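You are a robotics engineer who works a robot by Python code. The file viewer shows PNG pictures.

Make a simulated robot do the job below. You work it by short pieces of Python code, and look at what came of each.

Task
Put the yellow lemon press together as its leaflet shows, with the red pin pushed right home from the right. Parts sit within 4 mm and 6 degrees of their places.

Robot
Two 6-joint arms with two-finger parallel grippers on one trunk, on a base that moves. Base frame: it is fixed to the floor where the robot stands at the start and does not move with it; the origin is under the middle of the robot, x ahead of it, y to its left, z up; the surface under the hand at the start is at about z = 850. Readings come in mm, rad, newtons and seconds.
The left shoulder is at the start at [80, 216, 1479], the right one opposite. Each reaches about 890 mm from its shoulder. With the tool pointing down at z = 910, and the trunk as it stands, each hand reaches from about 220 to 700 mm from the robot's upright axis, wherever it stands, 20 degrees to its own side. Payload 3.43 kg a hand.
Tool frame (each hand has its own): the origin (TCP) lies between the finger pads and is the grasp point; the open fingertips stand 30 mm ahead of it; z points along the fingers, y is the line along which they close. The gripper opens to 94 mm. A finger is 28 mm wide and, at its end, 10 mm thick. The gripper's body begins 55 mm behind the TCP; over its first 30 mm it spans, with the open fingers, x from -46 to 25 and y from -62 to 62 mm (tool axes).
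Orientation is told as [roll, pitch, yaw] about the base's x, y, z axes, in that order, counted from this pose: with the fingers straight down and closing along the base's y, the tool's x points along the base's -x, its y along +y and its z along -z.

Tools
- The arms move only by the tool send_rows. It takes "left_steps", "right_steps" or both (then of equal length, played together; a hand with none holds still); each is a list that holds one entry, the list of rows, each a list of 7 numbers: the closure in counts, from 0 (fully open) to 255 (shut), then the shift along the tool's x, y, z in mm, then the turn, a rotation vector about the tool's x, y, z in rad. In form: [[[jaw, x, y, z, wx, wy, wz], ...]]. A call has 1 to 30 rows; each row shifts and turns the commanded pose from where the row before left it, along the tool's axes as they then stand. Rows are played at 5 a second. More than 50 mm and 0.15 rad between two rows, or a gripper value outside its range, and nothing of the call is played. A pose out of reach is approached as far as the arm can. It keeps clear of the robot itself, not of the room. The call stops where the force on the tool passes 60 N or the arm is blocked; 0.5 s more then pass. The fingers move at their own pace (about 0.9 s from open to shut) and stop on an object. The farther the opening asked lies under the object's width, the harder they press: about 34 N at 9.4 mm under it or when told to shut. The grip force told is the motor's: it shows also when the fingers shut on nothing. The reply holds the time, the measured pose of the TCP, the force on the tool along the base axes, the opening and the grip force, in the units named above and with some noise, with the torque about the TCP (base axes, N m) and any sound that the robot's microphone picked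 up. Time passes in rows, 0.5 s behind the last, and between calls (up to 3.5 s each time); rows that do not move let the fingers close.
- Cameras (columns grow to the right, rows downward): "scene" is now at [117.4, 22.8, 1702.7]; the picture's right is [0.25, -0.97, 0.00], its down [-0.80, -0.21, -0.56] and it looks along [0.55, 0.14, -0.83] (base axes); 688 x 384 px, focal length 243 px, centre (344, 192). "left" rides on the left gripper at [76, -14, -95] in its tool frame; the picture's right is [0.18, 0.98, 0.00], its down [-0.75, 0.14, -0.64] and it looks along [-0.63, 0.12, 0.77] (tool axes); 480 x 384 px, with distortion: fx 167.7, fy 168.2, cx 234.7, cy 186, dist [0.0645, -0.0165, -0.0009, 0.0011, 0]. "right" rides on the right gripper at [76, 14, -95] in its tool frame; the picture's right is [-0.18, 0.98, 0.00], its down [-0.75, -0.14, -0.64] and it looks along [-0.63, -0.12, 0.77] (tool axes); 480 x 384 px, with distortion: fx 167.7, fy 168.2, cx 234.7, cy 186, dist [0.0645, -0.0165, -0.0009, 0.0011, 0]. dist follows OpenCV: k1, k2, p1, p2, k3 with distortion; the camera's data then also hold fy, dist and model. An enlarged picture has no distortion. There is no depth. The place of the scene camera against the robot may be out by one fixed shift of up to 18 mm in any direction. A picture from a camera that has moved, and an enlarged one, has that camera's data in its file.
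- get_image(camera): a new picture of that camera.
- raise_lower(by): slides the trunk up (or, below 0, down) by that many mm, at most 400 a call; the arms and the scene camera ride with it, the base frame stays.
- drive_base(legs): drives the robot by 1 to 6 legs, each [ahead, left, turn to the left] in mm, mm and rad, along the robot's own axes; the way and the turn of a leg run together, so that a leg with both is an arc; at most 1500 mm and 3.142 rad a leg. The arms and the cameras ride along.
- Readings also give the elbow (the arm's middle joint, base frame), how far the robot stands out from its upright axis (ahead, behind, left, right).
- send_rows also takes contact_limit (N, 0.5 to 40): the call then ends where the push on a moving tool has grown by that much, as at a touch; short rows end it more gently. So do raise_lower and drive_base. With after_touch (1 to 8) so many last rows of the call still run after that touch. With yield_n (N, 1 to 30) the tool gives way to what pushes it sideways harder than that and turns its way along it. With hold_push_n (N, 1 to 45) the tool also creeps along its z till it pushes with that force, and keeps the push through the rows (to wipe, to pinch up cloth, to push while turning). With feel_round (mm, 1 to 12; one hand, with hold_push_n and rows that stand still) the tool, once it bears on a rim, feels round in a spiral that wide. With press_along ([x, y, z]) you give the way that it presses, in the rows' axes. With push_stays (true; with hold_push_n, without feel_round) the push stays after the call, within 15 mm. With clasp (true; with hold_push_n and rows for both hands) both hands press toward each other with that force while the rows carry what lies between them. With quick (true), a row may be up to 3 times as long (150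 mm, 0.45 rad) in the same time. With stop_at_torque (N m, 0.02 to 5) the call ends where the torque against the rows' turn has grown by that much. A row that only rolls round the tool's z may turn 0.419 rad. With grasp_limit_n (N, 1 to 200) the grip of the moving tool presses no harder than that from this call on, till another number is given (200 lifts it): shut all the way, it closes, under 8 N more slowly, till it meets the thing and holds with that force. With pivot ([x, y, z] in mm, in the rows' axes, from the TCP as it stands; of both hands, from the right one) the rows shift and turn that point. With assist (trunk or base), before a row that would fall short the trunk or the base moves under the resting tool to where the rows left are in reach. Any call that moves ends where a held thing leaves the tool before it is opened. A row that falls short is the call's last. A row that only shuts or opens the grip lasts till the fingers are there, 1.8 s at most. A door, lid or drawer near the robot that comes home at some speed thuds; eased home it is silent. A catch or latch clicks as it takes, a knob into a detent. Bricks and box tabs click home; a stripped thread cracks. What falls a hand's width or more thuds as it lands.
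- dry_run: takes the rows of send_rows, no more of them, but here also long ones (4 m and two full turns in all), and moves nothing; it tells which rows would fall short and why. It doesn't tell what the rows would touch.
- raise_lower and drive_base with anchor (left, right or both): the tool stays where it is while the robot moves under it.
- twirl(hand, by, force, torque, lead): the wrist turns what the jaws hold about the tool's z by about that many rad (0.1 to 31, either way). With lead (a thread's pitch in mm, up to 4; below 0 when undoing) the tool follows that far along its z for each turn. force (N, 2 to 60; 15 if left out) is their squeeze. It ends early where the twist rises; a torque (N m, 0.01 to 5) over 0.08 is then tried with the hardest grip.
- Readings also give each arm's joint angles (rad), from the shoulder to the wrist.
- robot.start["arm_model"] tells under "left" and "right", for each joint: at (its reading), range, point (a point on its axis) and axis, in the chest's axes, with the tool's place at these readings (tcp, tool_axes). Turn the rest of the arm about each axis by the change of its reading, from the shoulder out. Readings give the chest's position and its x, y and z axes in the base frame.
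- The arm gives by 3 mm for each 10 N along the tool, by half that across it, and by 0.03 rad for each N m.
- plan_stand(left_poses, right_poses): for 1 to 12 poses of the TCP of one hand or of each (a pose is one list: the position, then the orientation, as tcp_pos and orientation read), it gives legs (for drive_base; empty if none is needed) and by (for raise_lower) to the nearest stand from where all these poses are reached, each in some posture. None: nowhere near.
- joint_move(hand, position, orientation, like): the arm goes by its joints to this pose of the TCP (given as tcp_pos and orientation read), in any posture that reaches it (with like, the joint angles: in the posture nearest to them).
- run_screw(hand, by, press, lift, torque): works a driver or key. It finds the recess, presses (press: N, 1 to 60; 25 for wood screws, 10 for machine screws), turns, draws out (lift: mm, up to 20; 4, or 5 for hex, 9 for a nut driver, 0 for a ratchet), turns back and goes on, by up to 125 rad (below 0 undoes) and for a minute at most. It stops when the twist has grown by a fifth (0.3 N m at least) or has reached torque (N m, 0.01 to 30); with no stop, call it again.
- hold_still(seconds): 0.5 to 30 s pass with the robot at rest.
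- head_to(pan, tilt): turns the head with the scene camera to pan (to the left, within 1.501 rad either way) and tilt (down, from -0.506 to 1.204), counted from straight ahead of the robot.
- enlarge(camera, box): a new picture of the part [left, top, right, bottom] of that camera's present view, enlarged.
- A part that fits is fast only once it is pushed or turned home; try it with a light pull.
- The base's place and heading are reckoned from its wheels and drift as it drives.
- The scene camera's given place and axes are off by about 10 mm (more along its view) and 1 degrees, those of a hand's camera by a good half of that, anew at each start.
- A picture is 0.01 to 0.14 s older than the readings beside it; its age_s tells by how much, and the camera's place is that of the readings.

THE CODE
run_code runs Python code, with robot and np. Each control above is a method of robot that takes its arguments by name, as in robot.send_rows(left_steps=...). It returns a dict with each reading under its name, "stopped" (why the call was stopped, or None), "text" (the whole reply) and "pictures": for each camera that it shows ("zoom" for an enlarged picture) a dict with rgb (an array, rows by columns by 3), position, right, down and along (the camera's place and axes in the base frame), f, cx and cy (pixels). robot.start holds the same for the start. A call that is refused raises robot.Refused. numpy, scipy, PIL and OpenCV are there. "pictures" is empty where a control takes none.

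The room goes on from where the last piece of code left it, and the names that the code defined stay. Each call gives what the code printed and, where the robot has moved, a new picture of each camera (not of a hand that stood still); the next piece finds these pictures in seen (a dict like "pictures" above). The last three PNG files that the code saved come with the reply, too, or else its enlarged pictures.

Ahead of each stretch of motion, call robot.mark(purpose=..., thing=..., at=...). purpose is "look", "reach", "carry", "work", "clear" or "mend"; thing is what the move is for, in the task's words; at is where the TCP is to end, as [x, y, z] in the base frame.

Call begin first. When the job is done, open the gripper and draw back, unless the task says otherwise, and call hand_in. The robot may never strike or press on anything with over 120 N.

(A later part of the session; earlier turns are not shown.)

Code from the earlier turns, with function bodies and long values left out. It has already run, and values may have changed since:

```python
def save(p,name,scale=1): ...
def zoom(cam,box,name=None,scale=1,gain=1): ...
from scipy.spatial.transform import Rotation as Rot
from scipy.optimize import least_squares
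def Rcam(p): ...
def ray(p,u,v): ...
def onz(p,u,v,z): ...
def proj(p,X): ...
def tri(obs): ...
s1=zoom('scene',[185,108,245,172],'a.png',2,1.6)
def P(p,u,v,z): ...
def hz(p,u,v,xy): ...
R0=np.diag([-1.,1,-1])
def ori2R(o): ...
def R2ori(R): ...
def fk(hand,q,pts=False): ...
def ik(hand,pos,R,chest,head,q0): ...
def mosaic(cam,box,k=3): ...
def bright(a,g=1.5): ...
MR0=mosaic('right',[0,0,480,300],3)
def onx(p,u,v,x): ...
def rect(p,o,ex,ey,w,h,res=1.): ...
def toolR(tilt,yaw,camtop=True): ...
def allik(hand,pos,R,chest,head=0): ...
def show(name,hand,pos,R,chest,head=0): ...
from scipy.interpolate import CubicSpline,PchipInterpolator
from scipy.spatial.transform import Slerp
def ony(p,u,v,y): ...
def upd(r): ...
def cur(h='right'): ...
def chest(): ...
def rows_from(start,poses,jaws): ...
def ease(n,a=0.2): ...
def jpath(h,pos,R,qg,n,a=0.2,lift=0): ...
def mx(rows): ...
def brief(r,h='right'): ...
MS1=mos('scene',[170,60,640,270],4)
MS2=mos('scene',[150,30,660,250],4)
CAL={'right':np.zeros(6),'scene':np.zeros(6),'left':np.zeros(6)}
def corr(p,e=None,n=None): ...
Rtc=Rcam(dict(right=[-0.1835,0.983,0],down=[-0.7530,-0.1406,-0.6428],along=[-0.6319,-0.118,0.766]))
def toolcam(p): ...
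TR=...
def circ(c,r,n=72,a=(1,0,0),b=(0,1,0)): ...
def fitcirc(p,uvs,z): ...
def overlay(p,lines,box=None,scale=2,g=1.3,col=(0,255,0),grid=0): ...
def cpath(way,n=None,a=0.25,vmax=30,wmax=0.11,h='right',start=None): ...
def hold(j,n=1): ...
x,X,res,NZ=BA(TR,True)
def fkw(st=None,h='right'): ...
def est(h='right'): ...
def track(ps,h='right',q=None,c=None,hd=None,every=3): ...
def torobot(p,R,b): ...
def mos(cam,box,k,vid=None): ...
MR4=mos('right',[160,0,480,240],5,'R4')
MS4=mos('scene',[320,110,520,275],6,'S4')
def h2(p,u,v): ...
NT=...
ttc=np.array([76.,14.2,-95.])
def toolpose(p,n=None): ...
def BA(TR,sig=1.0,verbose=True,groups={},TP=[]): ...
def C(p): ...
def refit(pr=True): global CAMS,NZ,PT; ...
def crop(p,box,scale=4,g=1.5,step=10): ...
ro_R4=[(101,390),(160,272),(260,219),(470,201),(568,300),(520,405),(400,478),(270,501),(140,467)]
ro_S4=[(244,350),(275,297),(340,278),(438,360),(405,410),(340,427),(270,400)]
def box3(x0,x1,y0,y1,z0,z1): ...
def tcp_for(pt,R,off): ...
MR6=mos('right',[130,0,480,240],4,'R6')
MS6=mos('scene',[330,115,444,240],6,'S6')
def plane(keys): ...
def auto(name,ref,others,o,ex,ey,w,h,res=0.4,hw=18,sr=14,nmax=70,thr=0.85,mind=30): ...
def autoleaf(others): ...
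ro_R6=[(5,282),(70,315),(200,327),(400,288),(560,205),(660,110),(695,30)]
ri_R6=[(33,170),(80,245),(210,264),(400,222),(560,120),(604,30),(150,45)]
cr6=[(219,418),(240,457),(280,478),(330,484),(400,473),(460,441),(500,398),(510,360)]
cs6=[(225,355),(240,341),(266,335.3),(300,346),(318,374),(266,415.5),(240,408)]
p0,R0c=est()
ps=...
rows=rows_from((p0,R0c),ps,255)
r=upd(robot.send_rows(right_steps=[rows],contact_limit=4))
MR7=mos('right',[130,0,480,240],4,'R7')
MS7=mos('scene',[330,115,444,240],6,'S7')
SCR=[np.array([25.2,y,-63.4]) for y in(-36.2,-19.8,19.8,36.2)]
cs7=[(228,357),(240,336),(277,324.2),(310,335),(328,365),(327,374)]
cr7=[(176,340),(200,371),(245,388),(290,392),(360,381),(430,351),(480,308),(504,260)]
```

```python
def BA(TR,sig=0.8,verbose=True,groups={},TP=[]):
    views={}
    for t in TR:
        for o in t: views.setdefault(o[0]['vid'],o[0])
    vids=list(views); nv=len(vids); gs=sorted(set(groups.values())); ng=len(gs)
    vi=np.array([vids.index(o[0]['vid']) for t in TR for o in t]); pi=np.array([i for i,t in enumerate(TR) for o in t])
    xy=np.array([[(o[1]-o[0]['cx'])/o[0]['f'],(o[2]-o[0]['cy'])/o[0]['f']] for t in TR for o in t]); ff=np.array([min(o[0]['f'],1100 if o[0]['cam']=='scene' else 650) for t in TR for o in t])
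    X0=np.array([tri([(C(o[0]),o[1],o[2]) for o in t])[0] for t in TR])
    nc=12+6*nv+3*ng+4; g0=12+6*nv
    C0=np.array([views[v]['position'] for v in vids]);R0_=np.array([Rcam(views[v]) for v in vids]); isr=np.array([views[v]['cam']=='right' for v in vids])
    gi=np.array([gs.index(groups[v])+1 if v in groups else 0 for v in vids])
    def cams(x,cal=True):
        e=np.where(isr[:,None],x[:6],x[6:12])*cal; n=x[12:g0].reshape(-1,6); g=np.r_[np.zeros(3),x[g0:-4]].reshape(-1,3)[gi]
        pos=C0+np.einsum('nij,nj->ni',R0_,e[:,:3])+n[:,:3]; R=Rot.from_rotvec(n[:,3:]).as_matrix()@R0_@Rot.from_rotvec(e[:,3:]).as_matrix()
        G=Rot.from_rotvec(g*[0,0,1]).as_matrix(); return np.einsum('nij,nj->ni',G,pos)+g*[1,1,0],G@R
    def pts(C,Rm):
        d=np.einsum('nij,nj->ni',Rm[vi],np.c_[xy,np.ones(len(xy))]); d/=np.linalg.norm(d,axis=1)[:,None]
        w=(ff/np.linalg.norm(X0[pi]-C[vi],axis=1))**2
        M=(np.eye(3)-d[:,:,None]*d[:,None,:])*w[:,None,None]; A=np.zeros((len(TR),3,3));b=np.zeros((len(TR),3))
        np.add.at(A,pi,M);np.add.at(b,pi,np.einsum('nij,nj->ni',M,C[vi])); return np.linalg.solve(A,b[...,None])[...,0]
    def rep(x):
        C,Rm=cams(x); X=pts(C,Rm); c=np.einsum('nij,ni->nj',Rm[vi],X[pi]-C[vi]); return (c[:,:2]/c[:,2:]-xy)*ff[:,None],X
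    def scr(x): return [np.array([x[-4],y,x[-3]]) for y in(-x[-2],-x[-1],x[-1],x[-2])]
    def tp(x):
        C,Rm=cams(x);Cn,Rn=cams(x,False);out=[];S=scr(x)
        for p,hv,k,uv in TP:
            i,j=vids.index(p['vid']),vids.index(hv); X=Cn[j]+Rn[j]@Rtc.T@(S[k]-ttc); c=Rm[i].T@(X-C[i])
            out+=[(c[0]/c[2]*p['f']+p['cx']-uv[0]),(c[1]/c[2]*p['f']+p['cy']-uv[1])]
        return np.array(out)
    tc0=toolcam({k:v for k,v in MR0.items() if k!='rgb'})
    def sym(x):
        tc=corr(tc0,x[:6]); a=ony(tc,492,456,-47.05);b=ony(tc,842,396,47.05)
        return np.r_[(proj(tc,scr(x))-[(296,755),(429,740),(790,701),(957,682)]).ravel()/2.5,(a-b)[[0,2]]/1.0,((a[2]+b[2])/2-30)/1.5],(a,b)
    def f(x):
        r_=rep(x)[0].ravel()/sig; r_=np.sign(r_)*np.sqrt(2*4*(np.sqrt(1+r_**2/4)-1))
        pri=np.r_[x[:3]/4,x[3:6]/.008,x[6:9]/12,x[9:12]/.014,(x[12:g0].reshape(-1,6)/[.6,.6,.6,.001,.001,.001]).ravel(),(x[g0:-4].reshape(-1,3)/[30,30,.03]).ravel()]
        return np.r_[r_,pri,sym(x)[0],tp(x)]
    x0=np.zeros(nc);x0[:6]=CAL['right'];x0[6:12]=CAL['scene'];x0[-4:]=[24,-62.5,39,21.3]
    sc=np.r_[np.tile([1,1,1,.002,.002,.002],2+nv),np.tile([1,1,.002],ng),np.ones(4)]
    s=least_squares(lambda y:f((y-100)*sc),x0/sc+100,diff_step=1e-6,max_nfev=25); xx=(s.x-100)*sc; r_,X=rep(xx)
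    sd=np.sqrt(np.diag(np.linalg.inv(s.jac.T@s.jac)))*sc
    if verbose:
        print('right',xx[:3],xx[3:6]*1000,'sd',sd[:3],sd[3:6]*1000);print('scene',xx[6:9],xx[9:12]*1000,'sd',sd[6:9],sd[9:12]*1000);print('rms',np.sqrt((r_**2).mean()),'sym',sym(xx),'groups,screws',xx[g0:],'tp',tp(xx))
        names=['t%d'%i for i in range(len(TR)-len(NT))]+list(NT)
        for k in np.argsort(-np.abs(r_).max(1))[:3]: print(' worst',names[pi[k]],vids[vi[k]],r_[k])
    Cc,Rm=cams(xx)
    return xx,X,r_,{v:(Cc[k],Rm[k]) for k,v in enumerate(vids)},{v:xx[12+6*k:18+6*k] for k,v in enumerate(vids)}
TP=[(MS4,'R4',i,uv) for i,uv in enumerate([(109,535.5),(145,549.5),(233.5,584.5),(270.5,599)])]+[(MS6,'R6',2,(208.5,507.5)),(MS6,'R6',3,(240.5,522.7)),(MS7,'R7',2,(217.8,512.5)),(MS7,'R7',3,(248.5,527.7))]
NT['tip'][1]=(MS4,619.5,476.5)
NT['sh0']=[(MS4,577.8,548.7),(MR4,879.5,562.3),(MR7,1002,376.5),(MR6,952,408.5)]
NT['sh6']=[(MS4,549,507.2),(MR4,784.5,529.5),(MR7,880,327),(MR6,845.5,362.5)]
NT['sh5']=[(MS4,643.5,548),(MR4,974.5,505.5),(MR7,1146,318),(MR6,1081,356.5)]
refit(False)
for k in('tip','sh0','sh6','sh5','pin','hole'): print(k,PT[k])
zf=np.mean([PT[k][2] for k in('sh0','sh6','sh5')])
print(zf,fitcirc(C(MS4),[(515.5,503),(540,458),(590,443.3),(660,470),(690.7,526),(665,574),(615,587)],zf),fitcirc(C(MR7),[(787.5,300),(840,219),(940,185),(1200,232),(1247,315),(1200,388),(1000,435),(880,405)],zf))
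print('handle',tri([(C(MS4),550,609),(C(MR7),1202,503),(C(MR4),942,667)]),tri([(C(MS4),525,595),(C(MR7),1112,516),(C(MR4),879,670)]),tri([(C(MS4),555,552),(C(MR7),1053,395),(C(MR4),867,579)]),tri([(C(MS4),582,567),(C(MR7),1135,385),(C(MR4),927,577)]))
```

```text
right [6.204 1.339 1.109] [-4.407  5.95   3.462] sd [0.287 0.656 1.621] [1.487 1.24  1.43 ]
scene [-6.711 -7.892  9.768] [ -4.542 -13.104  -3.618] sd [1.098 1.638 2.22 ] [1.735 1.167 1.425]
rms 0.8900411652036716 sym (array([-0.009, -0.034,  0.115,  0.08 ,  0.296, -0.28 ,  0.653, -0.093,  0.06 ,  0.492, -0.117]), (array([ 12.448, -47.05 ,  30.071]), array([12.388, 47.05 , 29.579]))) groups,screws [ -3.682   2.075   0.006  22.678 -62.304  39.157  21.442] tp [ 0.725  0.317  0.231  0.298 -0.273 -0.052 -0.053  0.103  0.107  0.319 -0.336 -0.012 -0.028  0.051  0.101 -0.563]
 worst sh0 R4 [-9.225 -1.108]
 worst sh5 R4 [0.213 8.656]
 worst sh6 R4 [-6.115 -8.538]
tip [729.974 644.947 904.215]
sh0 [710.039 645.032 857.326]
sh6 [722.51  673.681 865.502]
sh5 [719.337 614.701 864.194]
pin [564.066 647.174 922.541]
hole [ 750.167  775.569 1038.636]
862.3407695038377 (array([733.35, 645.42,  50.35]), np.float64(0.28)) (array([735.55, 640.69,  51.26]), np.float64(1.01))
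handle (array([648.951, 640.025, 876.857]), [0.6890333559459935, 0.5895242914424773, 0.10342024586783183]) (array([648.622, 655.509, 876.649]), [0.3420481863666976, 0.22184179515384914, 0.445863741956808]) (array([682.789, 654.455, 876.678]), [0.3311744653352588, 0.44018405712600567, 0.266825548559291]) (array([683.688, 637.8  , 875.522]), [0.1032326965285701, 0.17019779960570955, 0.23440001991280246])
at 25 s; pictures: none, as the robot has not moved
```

```python
for k in('sh0','sh6','sh5'): del NT[k]
refit(False)
auto('F',MR4,[MS4,MR6,MR7,MS7],[790,705,866],[0,-1,0],[-1,0,0],120,120,res=0.25,hw=14,sr=10,nmax=80,thr=.9,mind=18); refit(False)
F_=np.array([PT[k] for k in PT if k.startswith('autoF')]); print(np.c_[F_,np.linalg.norm(F_[:,:2]-PT['tip'][:2],axis=1)].round(1))
for k in('tip','pin','hole','t9','t10','t11','t12'): print(k,PT[k])
for zf in(865,867): print(zf,fitcirc(C(MS4),[(515.5,503),(540,458),(590,443.3),(660,470),(690.7,526),(665,574),(615,587)],zf),fitcirc(C(MR7),[(787.5,300),(840,219),(940,185),(1200,232),(1247,315),(1200,388),(1000,435),(880,405)],zf))
hd=0.361
for zc in(1359,1420):
    ch=[92,512,zc]
    show('strpick','right',[652,647,892],toolR(72,-2,False),ch,hd)
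    show('strplace','right',[668,719,1030],toolR(72,91,False),ch,hd)
    show('levpick','right',[660,495,925],toolR(72,20,False),ch,hd)
    show('levplace','right',[660,797,1095],toolR(72,1,False),ch,hd)
    show('pinlift','right',[564,647,975],toolR(90,0,False),ch,hd)
    show('pinins','right',[752,742,1039],Rot.from_euler('x',90,degrees=True).as_matrix()@R0,ch,hd)
```

```text
right [6.166 1.322 0.844] [-4.346  6.002  3.132] sd [0.287 0.656 1.622] [1.488 1.241 1.432]
scene [-6.638 -8.046  9.987] [ -4.737 -13.181  -3.901] sd [1.098 1.64  2.222] [1.739 1.169 1.425]
rms 0.28419509195308595 sym (array([-0.015, -0.076,  0.096,  0.056,  0.3  , -0.26 ,  0.632, -0.05 ,  0.053,  0.435, -0.237]), (array([ 12.632, -47.05 ,  29.862]), array([12.579, 47.05 , 29.427]))) groups,screws [ -3.454   2.788   0.006  22.854 -62.488  39.16   21.448] tp [ 0.706  0.386  0.23   0.374 -0.186  0.061  0.056  0.226  0.084  0.232 -0.353 -0.072 -0.054 -0.089  0.081 -0.684]
 worst t10 S4 [-0.853  1.757]
 worst tip S0 [0.018 1.474]
 worst t11 S4 [ 0.267 -1.458]
F {'R6': 20, 'R7': 18, 'S4': 1, 'S7': 1}
right [6.162 1.312 0.837] [-4.366  6.01   3.087] sd [0.287 0.656 1.622] [1.486 1.24  1.429]
scene [-6.637 -8.016 10.032] [ -4.704 -13.178  -3.924] sd [1.098 1.631 2.22 ] [1.728 1.168 1.424]
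rms 0.2686772798299545 sym (array([-0.009, -0.08 ,  0.1  ,  0.054,  0.296, -0.254,  0.626, -0.04 ,  0.056,  0.419, -0.235]), (array([ 12.643, -47.05 ,  29.857]), array([12.587, 47.05 , 29.438]))) groups,screws [ -3.51    2.934   0.006  22.866 -62.488  39.158  21.447] tp [ 0.677  0.41   0.203  0.399 -0.212  0.084  0.033  0.25   0.134  0.195 -0.302 -0.106 -0.055 -0.12   0.082 -0.717]
 worst t10 S4 [-0.854  1.754]
 worst tip S0 [0.016 1.461]
 worst t11 S4 [ 0.269 -1.457]
[[699.1 646.7 867.7  30.7]
 [702.6 660.8 867.7  31.4]
 [706.4 623.7 867.8  31.7]
 [720.2 615.4 867.7  31.2]
 [712.7 618.4 867.7  31.7]
 [701.7 630.4 867.8  31.7]
 [698.8 637.7 867.7  31.8]
 [730.1 676.4 867.6  31.3]
 [722.7 675.7 867.7  31.4]
 [680.7 656.4 868.4  50.4]
 [738.1 675.1 867.5  31.2]
 [715.3 672.7 867.6  31.2]
 [745.6 670.9 867.4  30.3]
 [752.8 666.9 867.4  31.7]
 [708.1 668.2 867.4  31.7]
 [708.5 661.2 868.5  26.7]
 [703.5 646.6 868.2  26.3]
 [720.8 669.5 868.3  26. ]
 [776.1 666.9 866.7  51.2]]
tip [729.788 645.084 904.595]
pin [563.742 647.152 923.121]
hole [ 749.812  775.61  1038.851]
t9 [620.104 490.859 919.128]
t10 [627.82  471.013 919.488]
t11 [744.279 536.641 920.141]
t12 [752.009 516.478 920.365]
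865 (array([731.31, 645.32,  50.16]), np.float64(0.28)) (array([732.49, 642.95,  50.41]), np.float64(1.0))
867 (array([729.83, 645.15,  50.02]), np.float64(0.28)) (array([729.83, 644.81,  49.67]), np.float64(0.99))
strpick [92, 512, 1359]
    [-0.371  0.325  0.     1.548 -0.217 -1.642  0.726] elbow [ 355.  439. 1028.] wrist [ 589.  649. 1087.]
strplace [92, 512, 1359]
    [-0.279  0.627  0.     1.503  0.272 -1.931 -0.826] elbow [ 438.  483. 1088.] wrist [ 669.  656. 1225.]
levpick [92, 512, 1359]
    [-0.     0.131  0.     1.924 -0.004 -1.741  0.011] elbow [ 322.  368. 1005.] wrist [ 601.  473. 1120.]
levplace [92, 512, 1359]
    [-0.552  0.837  0.     1.323 -0.262 -1.948  0.772] elbow [ 423.  571. 1144.] wrist [ 597.  796. 1290.]
pinlift [92, 512, 1359]
pinins [92, 512, 1359]
    [-0.011  0.578  0.     0.993  1.571 -1.199  0.   ] elbow [ 456.  422. 1076.] wrist [ 752.  537. 1039.]
strpick [92, 512, 1420]
    [-0.371  0.309  0.     1.38  -0.217 -1.462  0.766] elbow [ 351.  436. 1086.] wrist [ 589.  649. 1087.]
strplace [92, 512, 1420]
    [-0.279  0.564  0.     1.412  0.26  -1.782 -0.869] elbow [ 423.  473. 1134.] wrist [ 669.  656. 1225.]
levpick [92, 512, 1420]
    [-0.     0.086  0.     1.783 -0.004 -1.554  0.011] elbow [ 306.  362. 1062.] wrist [ 601.  473. 1120.]
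levplace [92, 512, 1420]
    [-0.552  0.762  0.     1.264 -0.251 -1.818  0.808] elbow [ 412.  557. 1184.] wrist [ 597.  796. 1290.]
pinlift [92, 512, 1420]
    [-0.405  0.294  0.     1.697  0.    -1.991  0.765] elbow [ 344.  436. 1084.] wrist [ 564.  647. 1180.]
pinins [92, 512, 1420]
    [-0.011  0.647  0.     0.675 -1.475  1.211  2.875] elbow [ 474.  428. 1153.] wrist [ 752.  537. 1039.]
    [-0.011  0.647  0.     0.673  1.667 -1.211 -0.268] elbow [ 474.  429. 1153.] wrist [ 752.  537. 1039.]
at 25 s; pictures: none, as the robot has not moved
```

```python
def jaw(mm): return float(np.clip(255*(1-mm/94.2),0,255))
Rs=toolR(78,-2,False); tip_s=np.array([664,647.3,863.7]); tcp_s=tip_s-30*Rs[:,2]
p0,R0c=est()
def sweep(p0,Ra,way,Rb,n,r0,r1=1.0,via=None,a=0.15):
    W=np.array([p0]+way,float); s=np.r_[0,np.cumsum(np.linalg.norm(np.diff(W,axis=0),axis=1))]; sp=PchipInterpolator(s,W)
    Rs_=[Ra]+(via or [])+[Rb]; d=np.r_[0,np.cumsum([Rot.from_matrix(Rs_[i].T@Rs_[i+1]).magnitude()+1e-9 for i in range(len(Rs_)-1)])]; sl=Slerp(d/d[-1],Rot.from_matrix(Rs_))
    i0,i1=int(round(r0*n)),int(round(r1*n)); u=np.r_[np.zeros(i0),ease(i1-i0,0.1),np.ones(n-i1)]
    return [(sp(t),sl(min(1,v)).as_matrix()) for t,v in zip(ease(n,a)*s[-1],u)]
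mid=toolR(50,4)@Rot.from_euler('z',90,degrees=True).as_matrix(); print(mid[:,0])
ps=sweep(p0,R0c,[[560,788,915],[545,750,985],[590,675,1005],tcp_s-60*Rs[:,2]],Rs,30,0.17,1.0,[mid],0.1)
def handpts(op):
    P_=[[x,s*(op/2+y),z] for x in(-14,14) for s in(-1,1) for y,z in[(0,30),(10,30),(18,0),(20,-50)]]
    P_+=[[x,y,z] for x in(-46,0,25) for y in(-64,-30,0,30,64) for z in(-55,-85,-120)]
    P_+=[[78+x,20+y,-100+z] for x in(-20,20) for y in(-20,20) for z in(-22,22)]
    return np.array(P_,float)
def dbox(X,b): b=np.array(b,float).reshape(3,2); return np.linalg.norm(np.maximum(0,np.maximum(b[:,0]-X,X-b[:,1])),axis=1).min()
OB=dict(ring=[614,720,744,850,960,974],col=[732,774,775,819,860,1053],pin=[552,576,635,659,880,924],blk=[536,592,618,675,850,886],table=[510,1000,-500,910,800,852],plate=[581,782,724,868,850,864],wall=[0,1000,925,1000,0,2000],lev=[550,760,440,545,850,922])
def clear(ps,op,OB=OB): return {k:round(min(dbox(handpts(op)@R.T+p,b) for p,R in ps)) for k,b in OB.items()}
print(clear(ps,20)); track(ps)
jw=[255]*10+[jaw(46)]*20
rows=rows_from((p0,R0c),ps,jw); print(mx(rows)); print(robot.dry_run(right_steps=[rows])['text'])
```

```text
[ 0.07  -0.998  0.   ]
{'ring': 28, 'col': 82, 'pin': 42, 'blk': 49, 'table': 18, 'plate': 6, 'wall': 70, 'lev': 80}
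0 [605. 795. 895.] [-0.83  0.34  0.    1.18 -1.12 -1.12 -1.73] 0.0 elb [ 301.  485. 1031.] wr [419. 777. 979.]
3 [576. 792. 904.] [-0.89  0.3   0.    1.27 -1.12 -1.19 -1.75] 0.0 elb [ 288.  474. 1025.] wr [389. 775. 987.]
6 [557. 786. 922.] [-0.92  0.27  0.    1.38 -1.08 -1.29 -1.71] 0.0 elb [ 281.  467. 1021.] wr [ 372.  773. 1010.]
9 [549. 771. 955.] [-0.92  0.29  0.    1.53 -0.95 -1.47 -1.45] 0.0 elb [ 283.  471. 1023.] wr [ 375.  774. 1065.]
12 [545. 752. 984.] [-0.88  0.29  0.    1.7  -0.82 -1.62 -1.17] 0.0 elb [ 288.  469. 1023.] wr [ 388.  758. 1115.]
15 [553. 725. 995.] [-0.79  0.26  0.    1.84 -0.66 -1.69 -0.87] 0.0 elb [ 294.  455. 1019.] wr [ 414.  723. 1146.]
18 [ 574.  693. 1003.] [-0.68  0.26  0.    1.9  -0.56 -1.79 -0.56] 0.0 elb [ 308.  451. 1020.] wr [ 451.  696. 1167.]
21 [ 595.  671. 1004.] [-0.59  0.32  0.    1.87 -0.49 -1.9  -0.21] 0.0 elb [ 331.  461. 1028.] wr [ 495.  688. 1182.]
24 [617. 657. 988.] [-0.48  0.37  0.    1.78 -0.36 -1.94  0.18] 0.0 elb [ 352.  462. 1035.] wr [ 543.  675. 1179.]
27 [640. 649. 960.] [-0.38  0.4   0.    1.67 -0.19 -1.9   0.58] 0.0 elb [ 371.  456. 1040.] wr [ 591.  655. 1159.]
29 [645. 648. 952.] [-0.35  0.4   0.    1.64 -0.15 -1.88  0.69] 0.0 elb [ 376.  454. 1041.] wr [ 603.  649. 1152.]
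(np.float64(13.5), np.float64(0.149))
every row is in reach
at 25 s; pictures: scene
```

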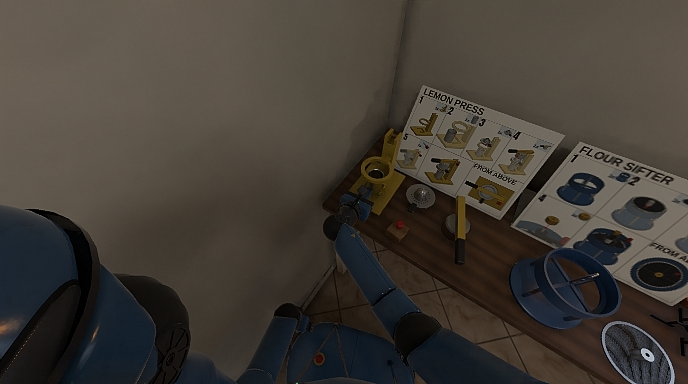

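```python
robot.mark(purpose='reach',thing='strainer of the lemon press',at=tcp_s.tolist())
r=upd(robot.send_rows(right_steps=[rows],grasp_limit_n=200)); brief(r); print(est()[0],ps[-1][0],Rot.from_matrix(est()[1]@Rs.T).as_rotvec())
MR8=mos('right',[0,0,480,240],4,'R8'); save(bright(MR8['rgb'],1.3),'a.png')
MS8=mos('scene',[330,115,444,240],6,'S8'); save(overlay(MS8,[],None,1.5,1.7),'b.png')
```

```text
stopped: None | pos [646.2, 647.9, 949.6] ori [0.003, -0.212, -0.032] F [-0.6, 0.0, 0.2] T [-0.01, 0.02, 0.02] open 45.1 0.0 q [-0.353, 0.401, 0.0, 1.641, -0.148, -1.88, 0.684] chest [92.0, 512.9, 1359.8] base [91.8, 511.3, 0.361]
  > right joints allow a turn about the tool's z of: [2.269, -3.665]
[645.836 648.14  950.604] [645.299 647.953 951.733] [ 0.002 -0.003  0.005]
at 32 s; pictures: scene, right, a.png, b.png
```

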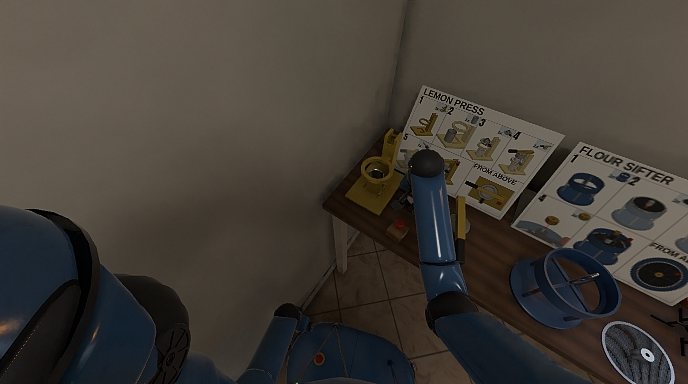

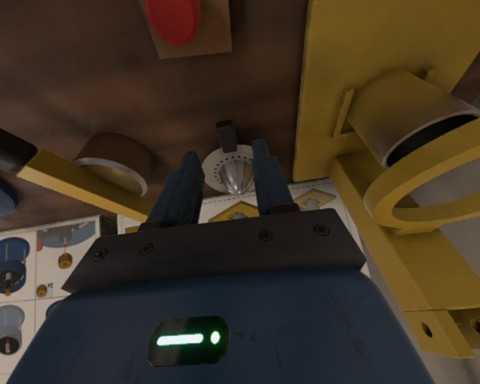

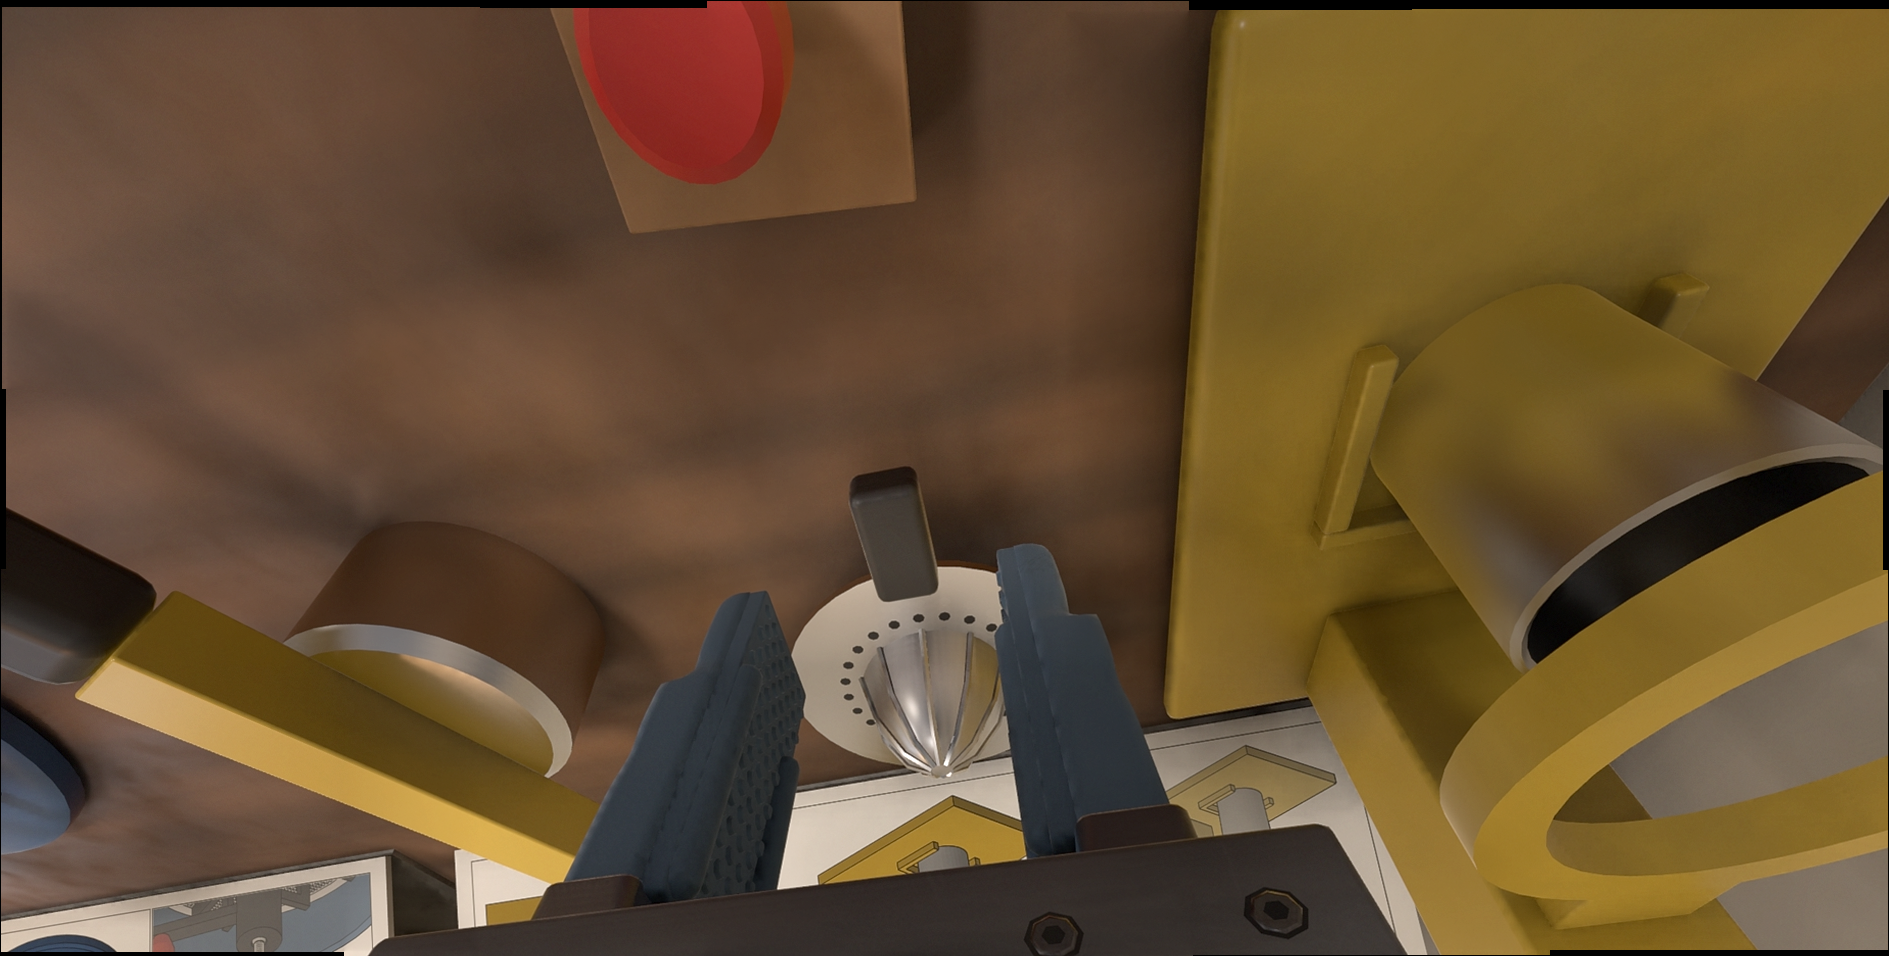

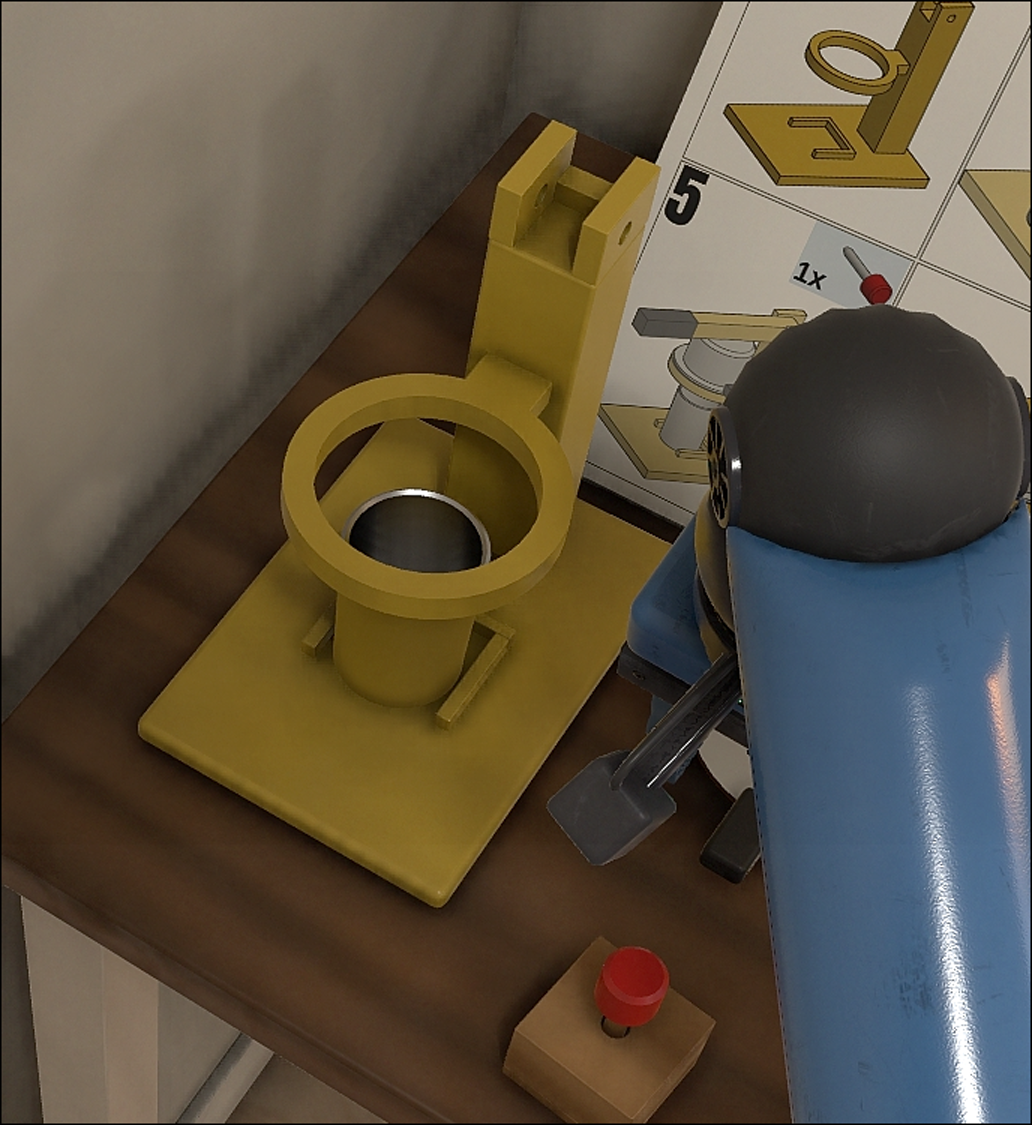

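```python
R8b=mos('right',[384,280,480,376],5,'R8')
for k,uv in dict(tip=(941,771),blkBL=(915,201),blkBR=(631,234),fenceBR=(1322,549),fenceFRo=(1366,365),fenceFRi=(1397,358),l3=(952,796),brk=(1556,928),t9=(113,657),t10=(75,696)).items():
    print(k,proj(C(MR8),PT[k])[0]-uv); NT[k].append((MR8,*uv)) if k in NT else TR[int(k[1:])].append((MR8,*uv))
print(proj(C(R8b),[PT[k] for k in('hole','cRFo','cRBo')]))
save(crop(R8b,[0,0,R8b['rgb'].shape[1],R8b['rgb'].shape[0]],2,1.6,20),'a.png')
save(crop(MS8,[315,70,450,205],7,1.8),'b.png')
```

```text
tip [ 0.566 -1.793]
blkBL [-4.141 -9.348]
blkBR [-12.886 -14.712]
fenceBR [-0.899 -3.254]
fenceFRo [ 2.931 -4.118]
fenceFRi [ 3.569 -4.926]
l3 [ 1.023 -1.555]
brk [ 5.123 -2.192]
t9 [-2.036 -8.531]
t10 [ 0.556 -5.561]
[[215.44  248.99 ]
 [376.284 388.301]
 [195.68  350.214]]
at 32 s; pictures: a.png, b.png
```

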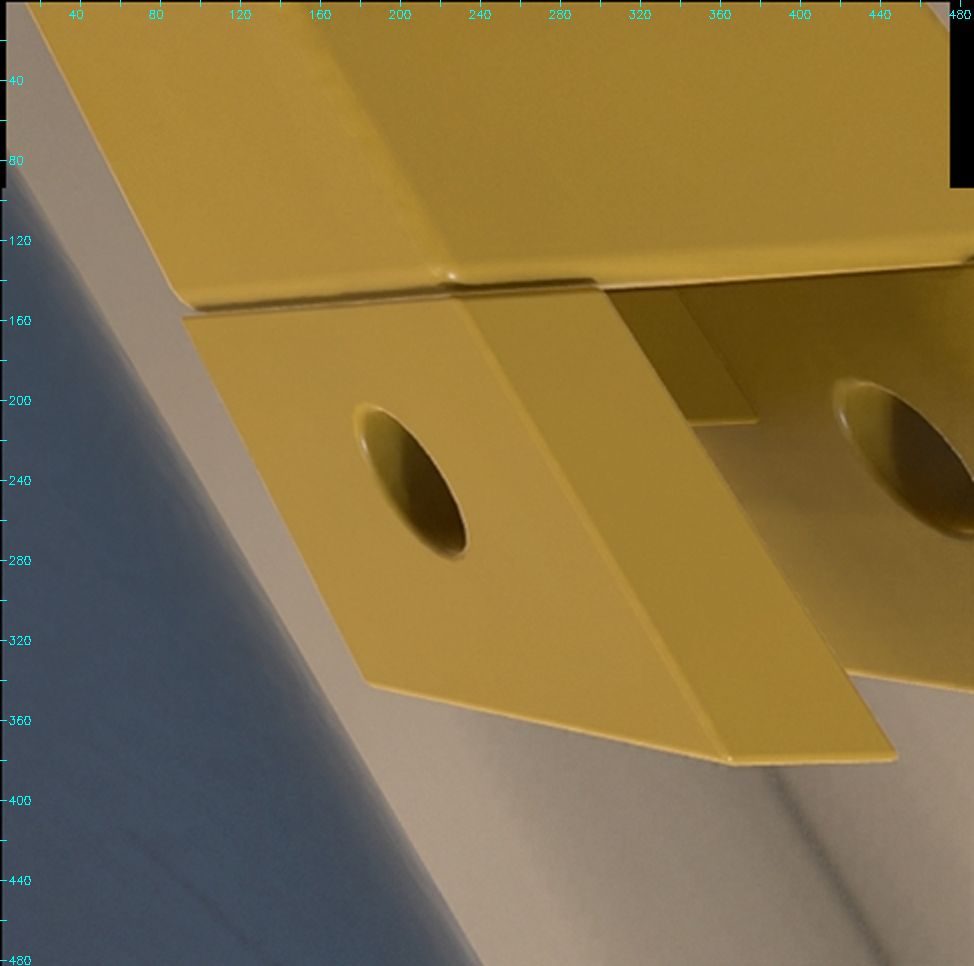

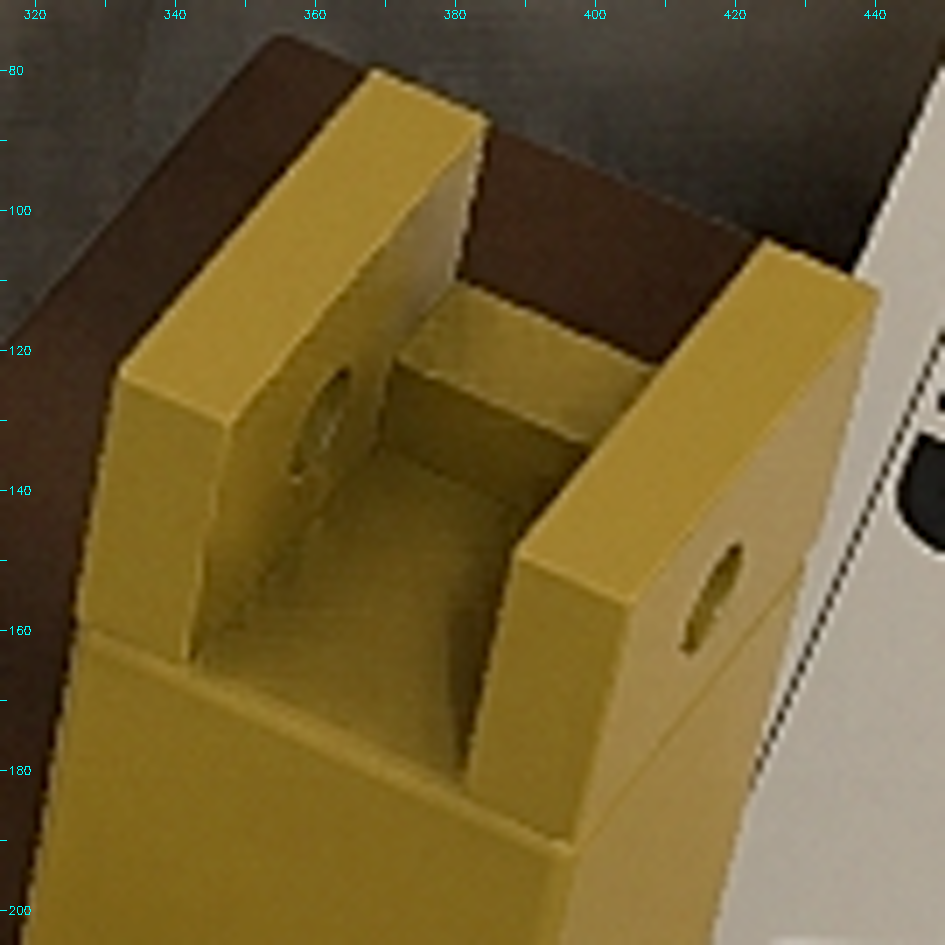

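```python
NT.update(hole=[(MS8,416.7,155.4),h2(s1,658,153),(R8b,205.5,240.5)],cRFo=[(MS8,405,156.3),h2(s1,609,153),(R8b,364,383)],cRFi=[(MS8,388.6,149),h2(s1,587,148),(R8b,450,380)],cRBo=[(MS8,441,111),h2(s1,673,78),(R8b,183,342)],
 cLFo=[(MS8,331.7,123.3),h2(s1,500,134)],cLFi=[(MS8,347.7,130.5),h2(s1,521,138)],cLBo=[(MS8,368.5,79.6),h2(s1,563,62)],cRFlow=[(MS8,396.7,190.5),h2(s1,647,212),(R8b,227,147)],cRBlow=[(MS8,430,151),(R8b,90,158.5)])
refit(False); autoleaf([MS1,MR0,MR4,MR6,MS6,MS7,MS8,MR8]); auto('F',MR4,[MS4,MR6,MR7,MR8],[790,705,867.5],[0,-1,0],[-1,0,0],120,120,res=0.25,hw=14,sr=10,nmax=80,thr=.9,mind=18); refit()
zf=np.median([PT[k][2] for k in PT if k.startswith('autoF')]);print(zf,fitcirc(C(MS4),[(515.5,503),(540,458),(590,443.3),(660,470),(690.7,526),(665,574),(615,587)],zf))
print('handle',tri([(C(MS4),550,609),(C(MR7),1202,503),(C(MR4),942,667),(C(MR8),848,493)]),tri([(C(MS4),525,595),(C(MR7),1112,516),(C(MR4),879,670),(C(MR8),918,482)]),tri([(C(MS4),555,552),(C(MR7),1053,395),(C(MR4),867,579),(C(MR8),938,595)]),tri([(C(MS4),582,567),(C(MR7),1135,385),(C(MR4),927,577),(C(MR8),879,603)]))
print(toolpose(MR8,NZ['R8'])[0],est()[0])
```

```text
right [5.98  0.919 0.336] [-5.048  6.661  2.889] sd [0.228 0.449 1.43 ] [1.024 1.054 1.28 ]
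scene [-6.183 -9.559  9.459] [ -6.037 -13.642  -4.216] sd [0.986 1.313 2.049] [1.512 1.073 1.301]
rms 0.2975087019913774 sym (array([-0.025, -0.104,  0.144,  0.03 ,  0.34 , -0.262,  0.668, -0.04 ,  0.002,  0.443, -0.349]), (array([ 13.158, -47.05 ,  29.698]), array([13.156, 47.05 , 29.255]))) groups,screws [ -2.883   3.128   0.006  23.504 -62.666  39.139  21.431] tp [ 0.693  0.374  0.186  0.38  -0.36   0.088 -0.152  0.271  0.173  0.2   -0.29  -0.092  0.035 -0.107  0.151 -0.698]
 worst t10 S4 [-0.457  2.155]
 worst fenceBR S0 [-1.785 -0.115]
 worst tip S0 [0.103 1.542]
L {'R0': 46, 'R4': 19, 'S1': 73, 'S7': 25, 'S8': 12, 'R8': 3, 'S6': 22, 'R6': 2}
F {'R8': 13, 'R6': 19, 'R7': 18, 'S4': 1}
right [5.959 0.924 0.355] [-4.945  6.872  2.779] sd [0.224 0.441 1.43 ] [0.952 0.974 1.27 ]
scene [-6.127 -9.67   9.366] [ -6.207 -13.731  -4.336] sd [0.96  1.289 2.03 ] [1.479 1.028 1.294]
rms 0.29102109122131353 sym (array([-0.042, -0.097,  0.152,  0.036,  0.346, -0.251,  0.675, -0.026, -0.028,  0.472, -0.34 ]), (array([ 13.139, -47.05 ,  29.727]), array([13.167, 47.05 , 29.254]))) groups,screws [ -2.734   3.128   0.006  23.502 -62.659  39.128  21.422] tp [ 0.754  0.384  0.236  0.391 -0.363  0.091 -0.168  0.274  0.183  0.188 -0.291 -0.101  0.097 -0.101  0.202 -0.689]
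 worst t10 S4 [-0.51   2.159]
 worst fenceBR S0 [-1.81  -0.137]
 worst tip S0 [0.088 1.526]
t0 [ 797.1 -309.7  848.7]
t1 [ 984.8 -306.   851.9]
t2 [834.6  11.9 910.8]
t3 [846.3 -10.5 930.1]
t4 [745.   69.7 868.2]
t5 [746.8 -85.  907.8]
t6 [618.9   7.9 880.5]
t7 [ 624.7 -176.1  879.8]
t8 [ 772.3 -231.1  918. ]
t9 [620.4 490.6 920.4]
t10 [627.7 470.7 920.6]
t11 [744.5 536.6 920.7]
t12 [752.2 516.5 921. ]
tip [730.1 644.9 905. ]
blkBL [590.8 668.6 885.1]
blkFR [536.3 626.2 884.8]
blkFL [542.6 674.5 885. ]
blkBR [585.  619.3 883.4]
pin [564.1 647.1 923.6]
l1 [831.8 542.3 906.7]
l2 [816.6 514.3 879. ]
l3 [807.1 637.1 864.8]
l4 [818.5 675.8 887.1]
l5 [823.2 572.3 890.8]
l6 [846.2 732.9 934.8]
fenceBR [698.1 763.1 872. ]
brk [731.8 783.3 973.5]
fenceFRi [646.4 767.9 871.6]
fenceFRo [647.3 762.1 870.3]
cLFo [ 732.5  818.2 1052.2]
cLFi [ 731.   808.1 1053.8]
cRFi [ 733.1  785.3 1052.3]
cRFo [ 733.1  775.8 1052.4]
cRBo [ 773.   776.7 1052.2]
cLBo [ 770.9  818.5 1053.2]
hole [ 750.9  776.2 1038.5]
cRFlow [ 733.6  776.3 1027.2]
cRBlow [ 769.6  775.2 1027.4]
868.1645350641525 (array([729.42, 645.08,  49.95]), np.float64(0.29))
handle (array([648.262, 639.953, 877.674]), [0.14456568659209326, 1.4338723564449518, 0.7157822835558078, 1.982700608699744]) (array([647.912, 656.075, 878.044]), [0.8387959287902192, 0.49163959831629533, 0.40610454379576433, 1.2354113452591289]) (array([682.72 , 654.59 , 877.721]), [0.1970765358118719, 0.33252059886264795, 0.06632695927260876, 0.2745595508992658]) (array([683.581, 637.728, 876.294]), [0.1081779881947078, 0.2668286374703723, 0.2274770610441339, 0.5721818338121332])
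[645.406 649.136 950.985] [645.836 648.14  950.604]
at 32 s; pictures: none, as the robot has not moved
```

```python
def E(m):
    p,R=toolpose(m,NZ[m['vid']]); p2,R2=est(); return (2*p+p2)/3,Rot.from_matrix([R,R,R2]).mean().as_matrix()
st=E(MR8)
tip_s=np.array([664,647.1,864.5]); tcp_s=tip_s-30*Rs[:,2]
ps=cpath([(tcp_s,Rs)],vmax=14,start=st,a=.3)
rows=rows_from(st,ps,jaw(46))+hold(255,2)
r=upd(robot.send_rows(right_steps=[rows])); brief(r); GS=est(); print(GS[0],tcp_s)
MR9=mos('right',[120,60,480,240],4,'R9'); save(bright(MR9['rgb'],1.5),'a.png')
if r['stopped'] is None and 10<r['right_opening']<22:
    robot.mark(purpose='carry',thing='strainer of the lemon press',at=[668,725,1002])
    r=upd(robot.raise_lower(by=70)); brief(r)
    MR10=mos('right',[0,0,480,240],4,'R10'); save(bright(MR10['rgb'],1.5),'b.png')
```

```text
stopped: None | pos [659.9, 646.0, 892.8] ori [-0.001, -0.206, -0.04] F [-0.7, 0.5, 0.4] T [0.04, 0.06, 0.05] open 17.5 33.8 q [-0.333, 0.386, 0.0, 1.478, -0.14, -1.709, 0.702] chest [92.1, 512.9, 1359.8] base [91.8, 511.3, 0.361]
  > right joints allow a turn about the tool's z of: [2.269, -3.665]
[659.117 646.221 893.352] [657.766 647.318 893.844]
stopped: None | pos [659.1, 644.3, 962.1] ori [-0.002, -0.204, -0.039] F [0.0, 0.0, -0.5] T [-0.04, 0.09, 0.03] open 17.5 34.0 q [-0.332, 0.384, 0.0, 1.48, -0.138, -1.71, 0.7] chest [93.1, 511.9, 1428.4] base [91.8, 511.3, 0.361]
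at 36 s; pictures: scene, right, left, a.png, b.png
```

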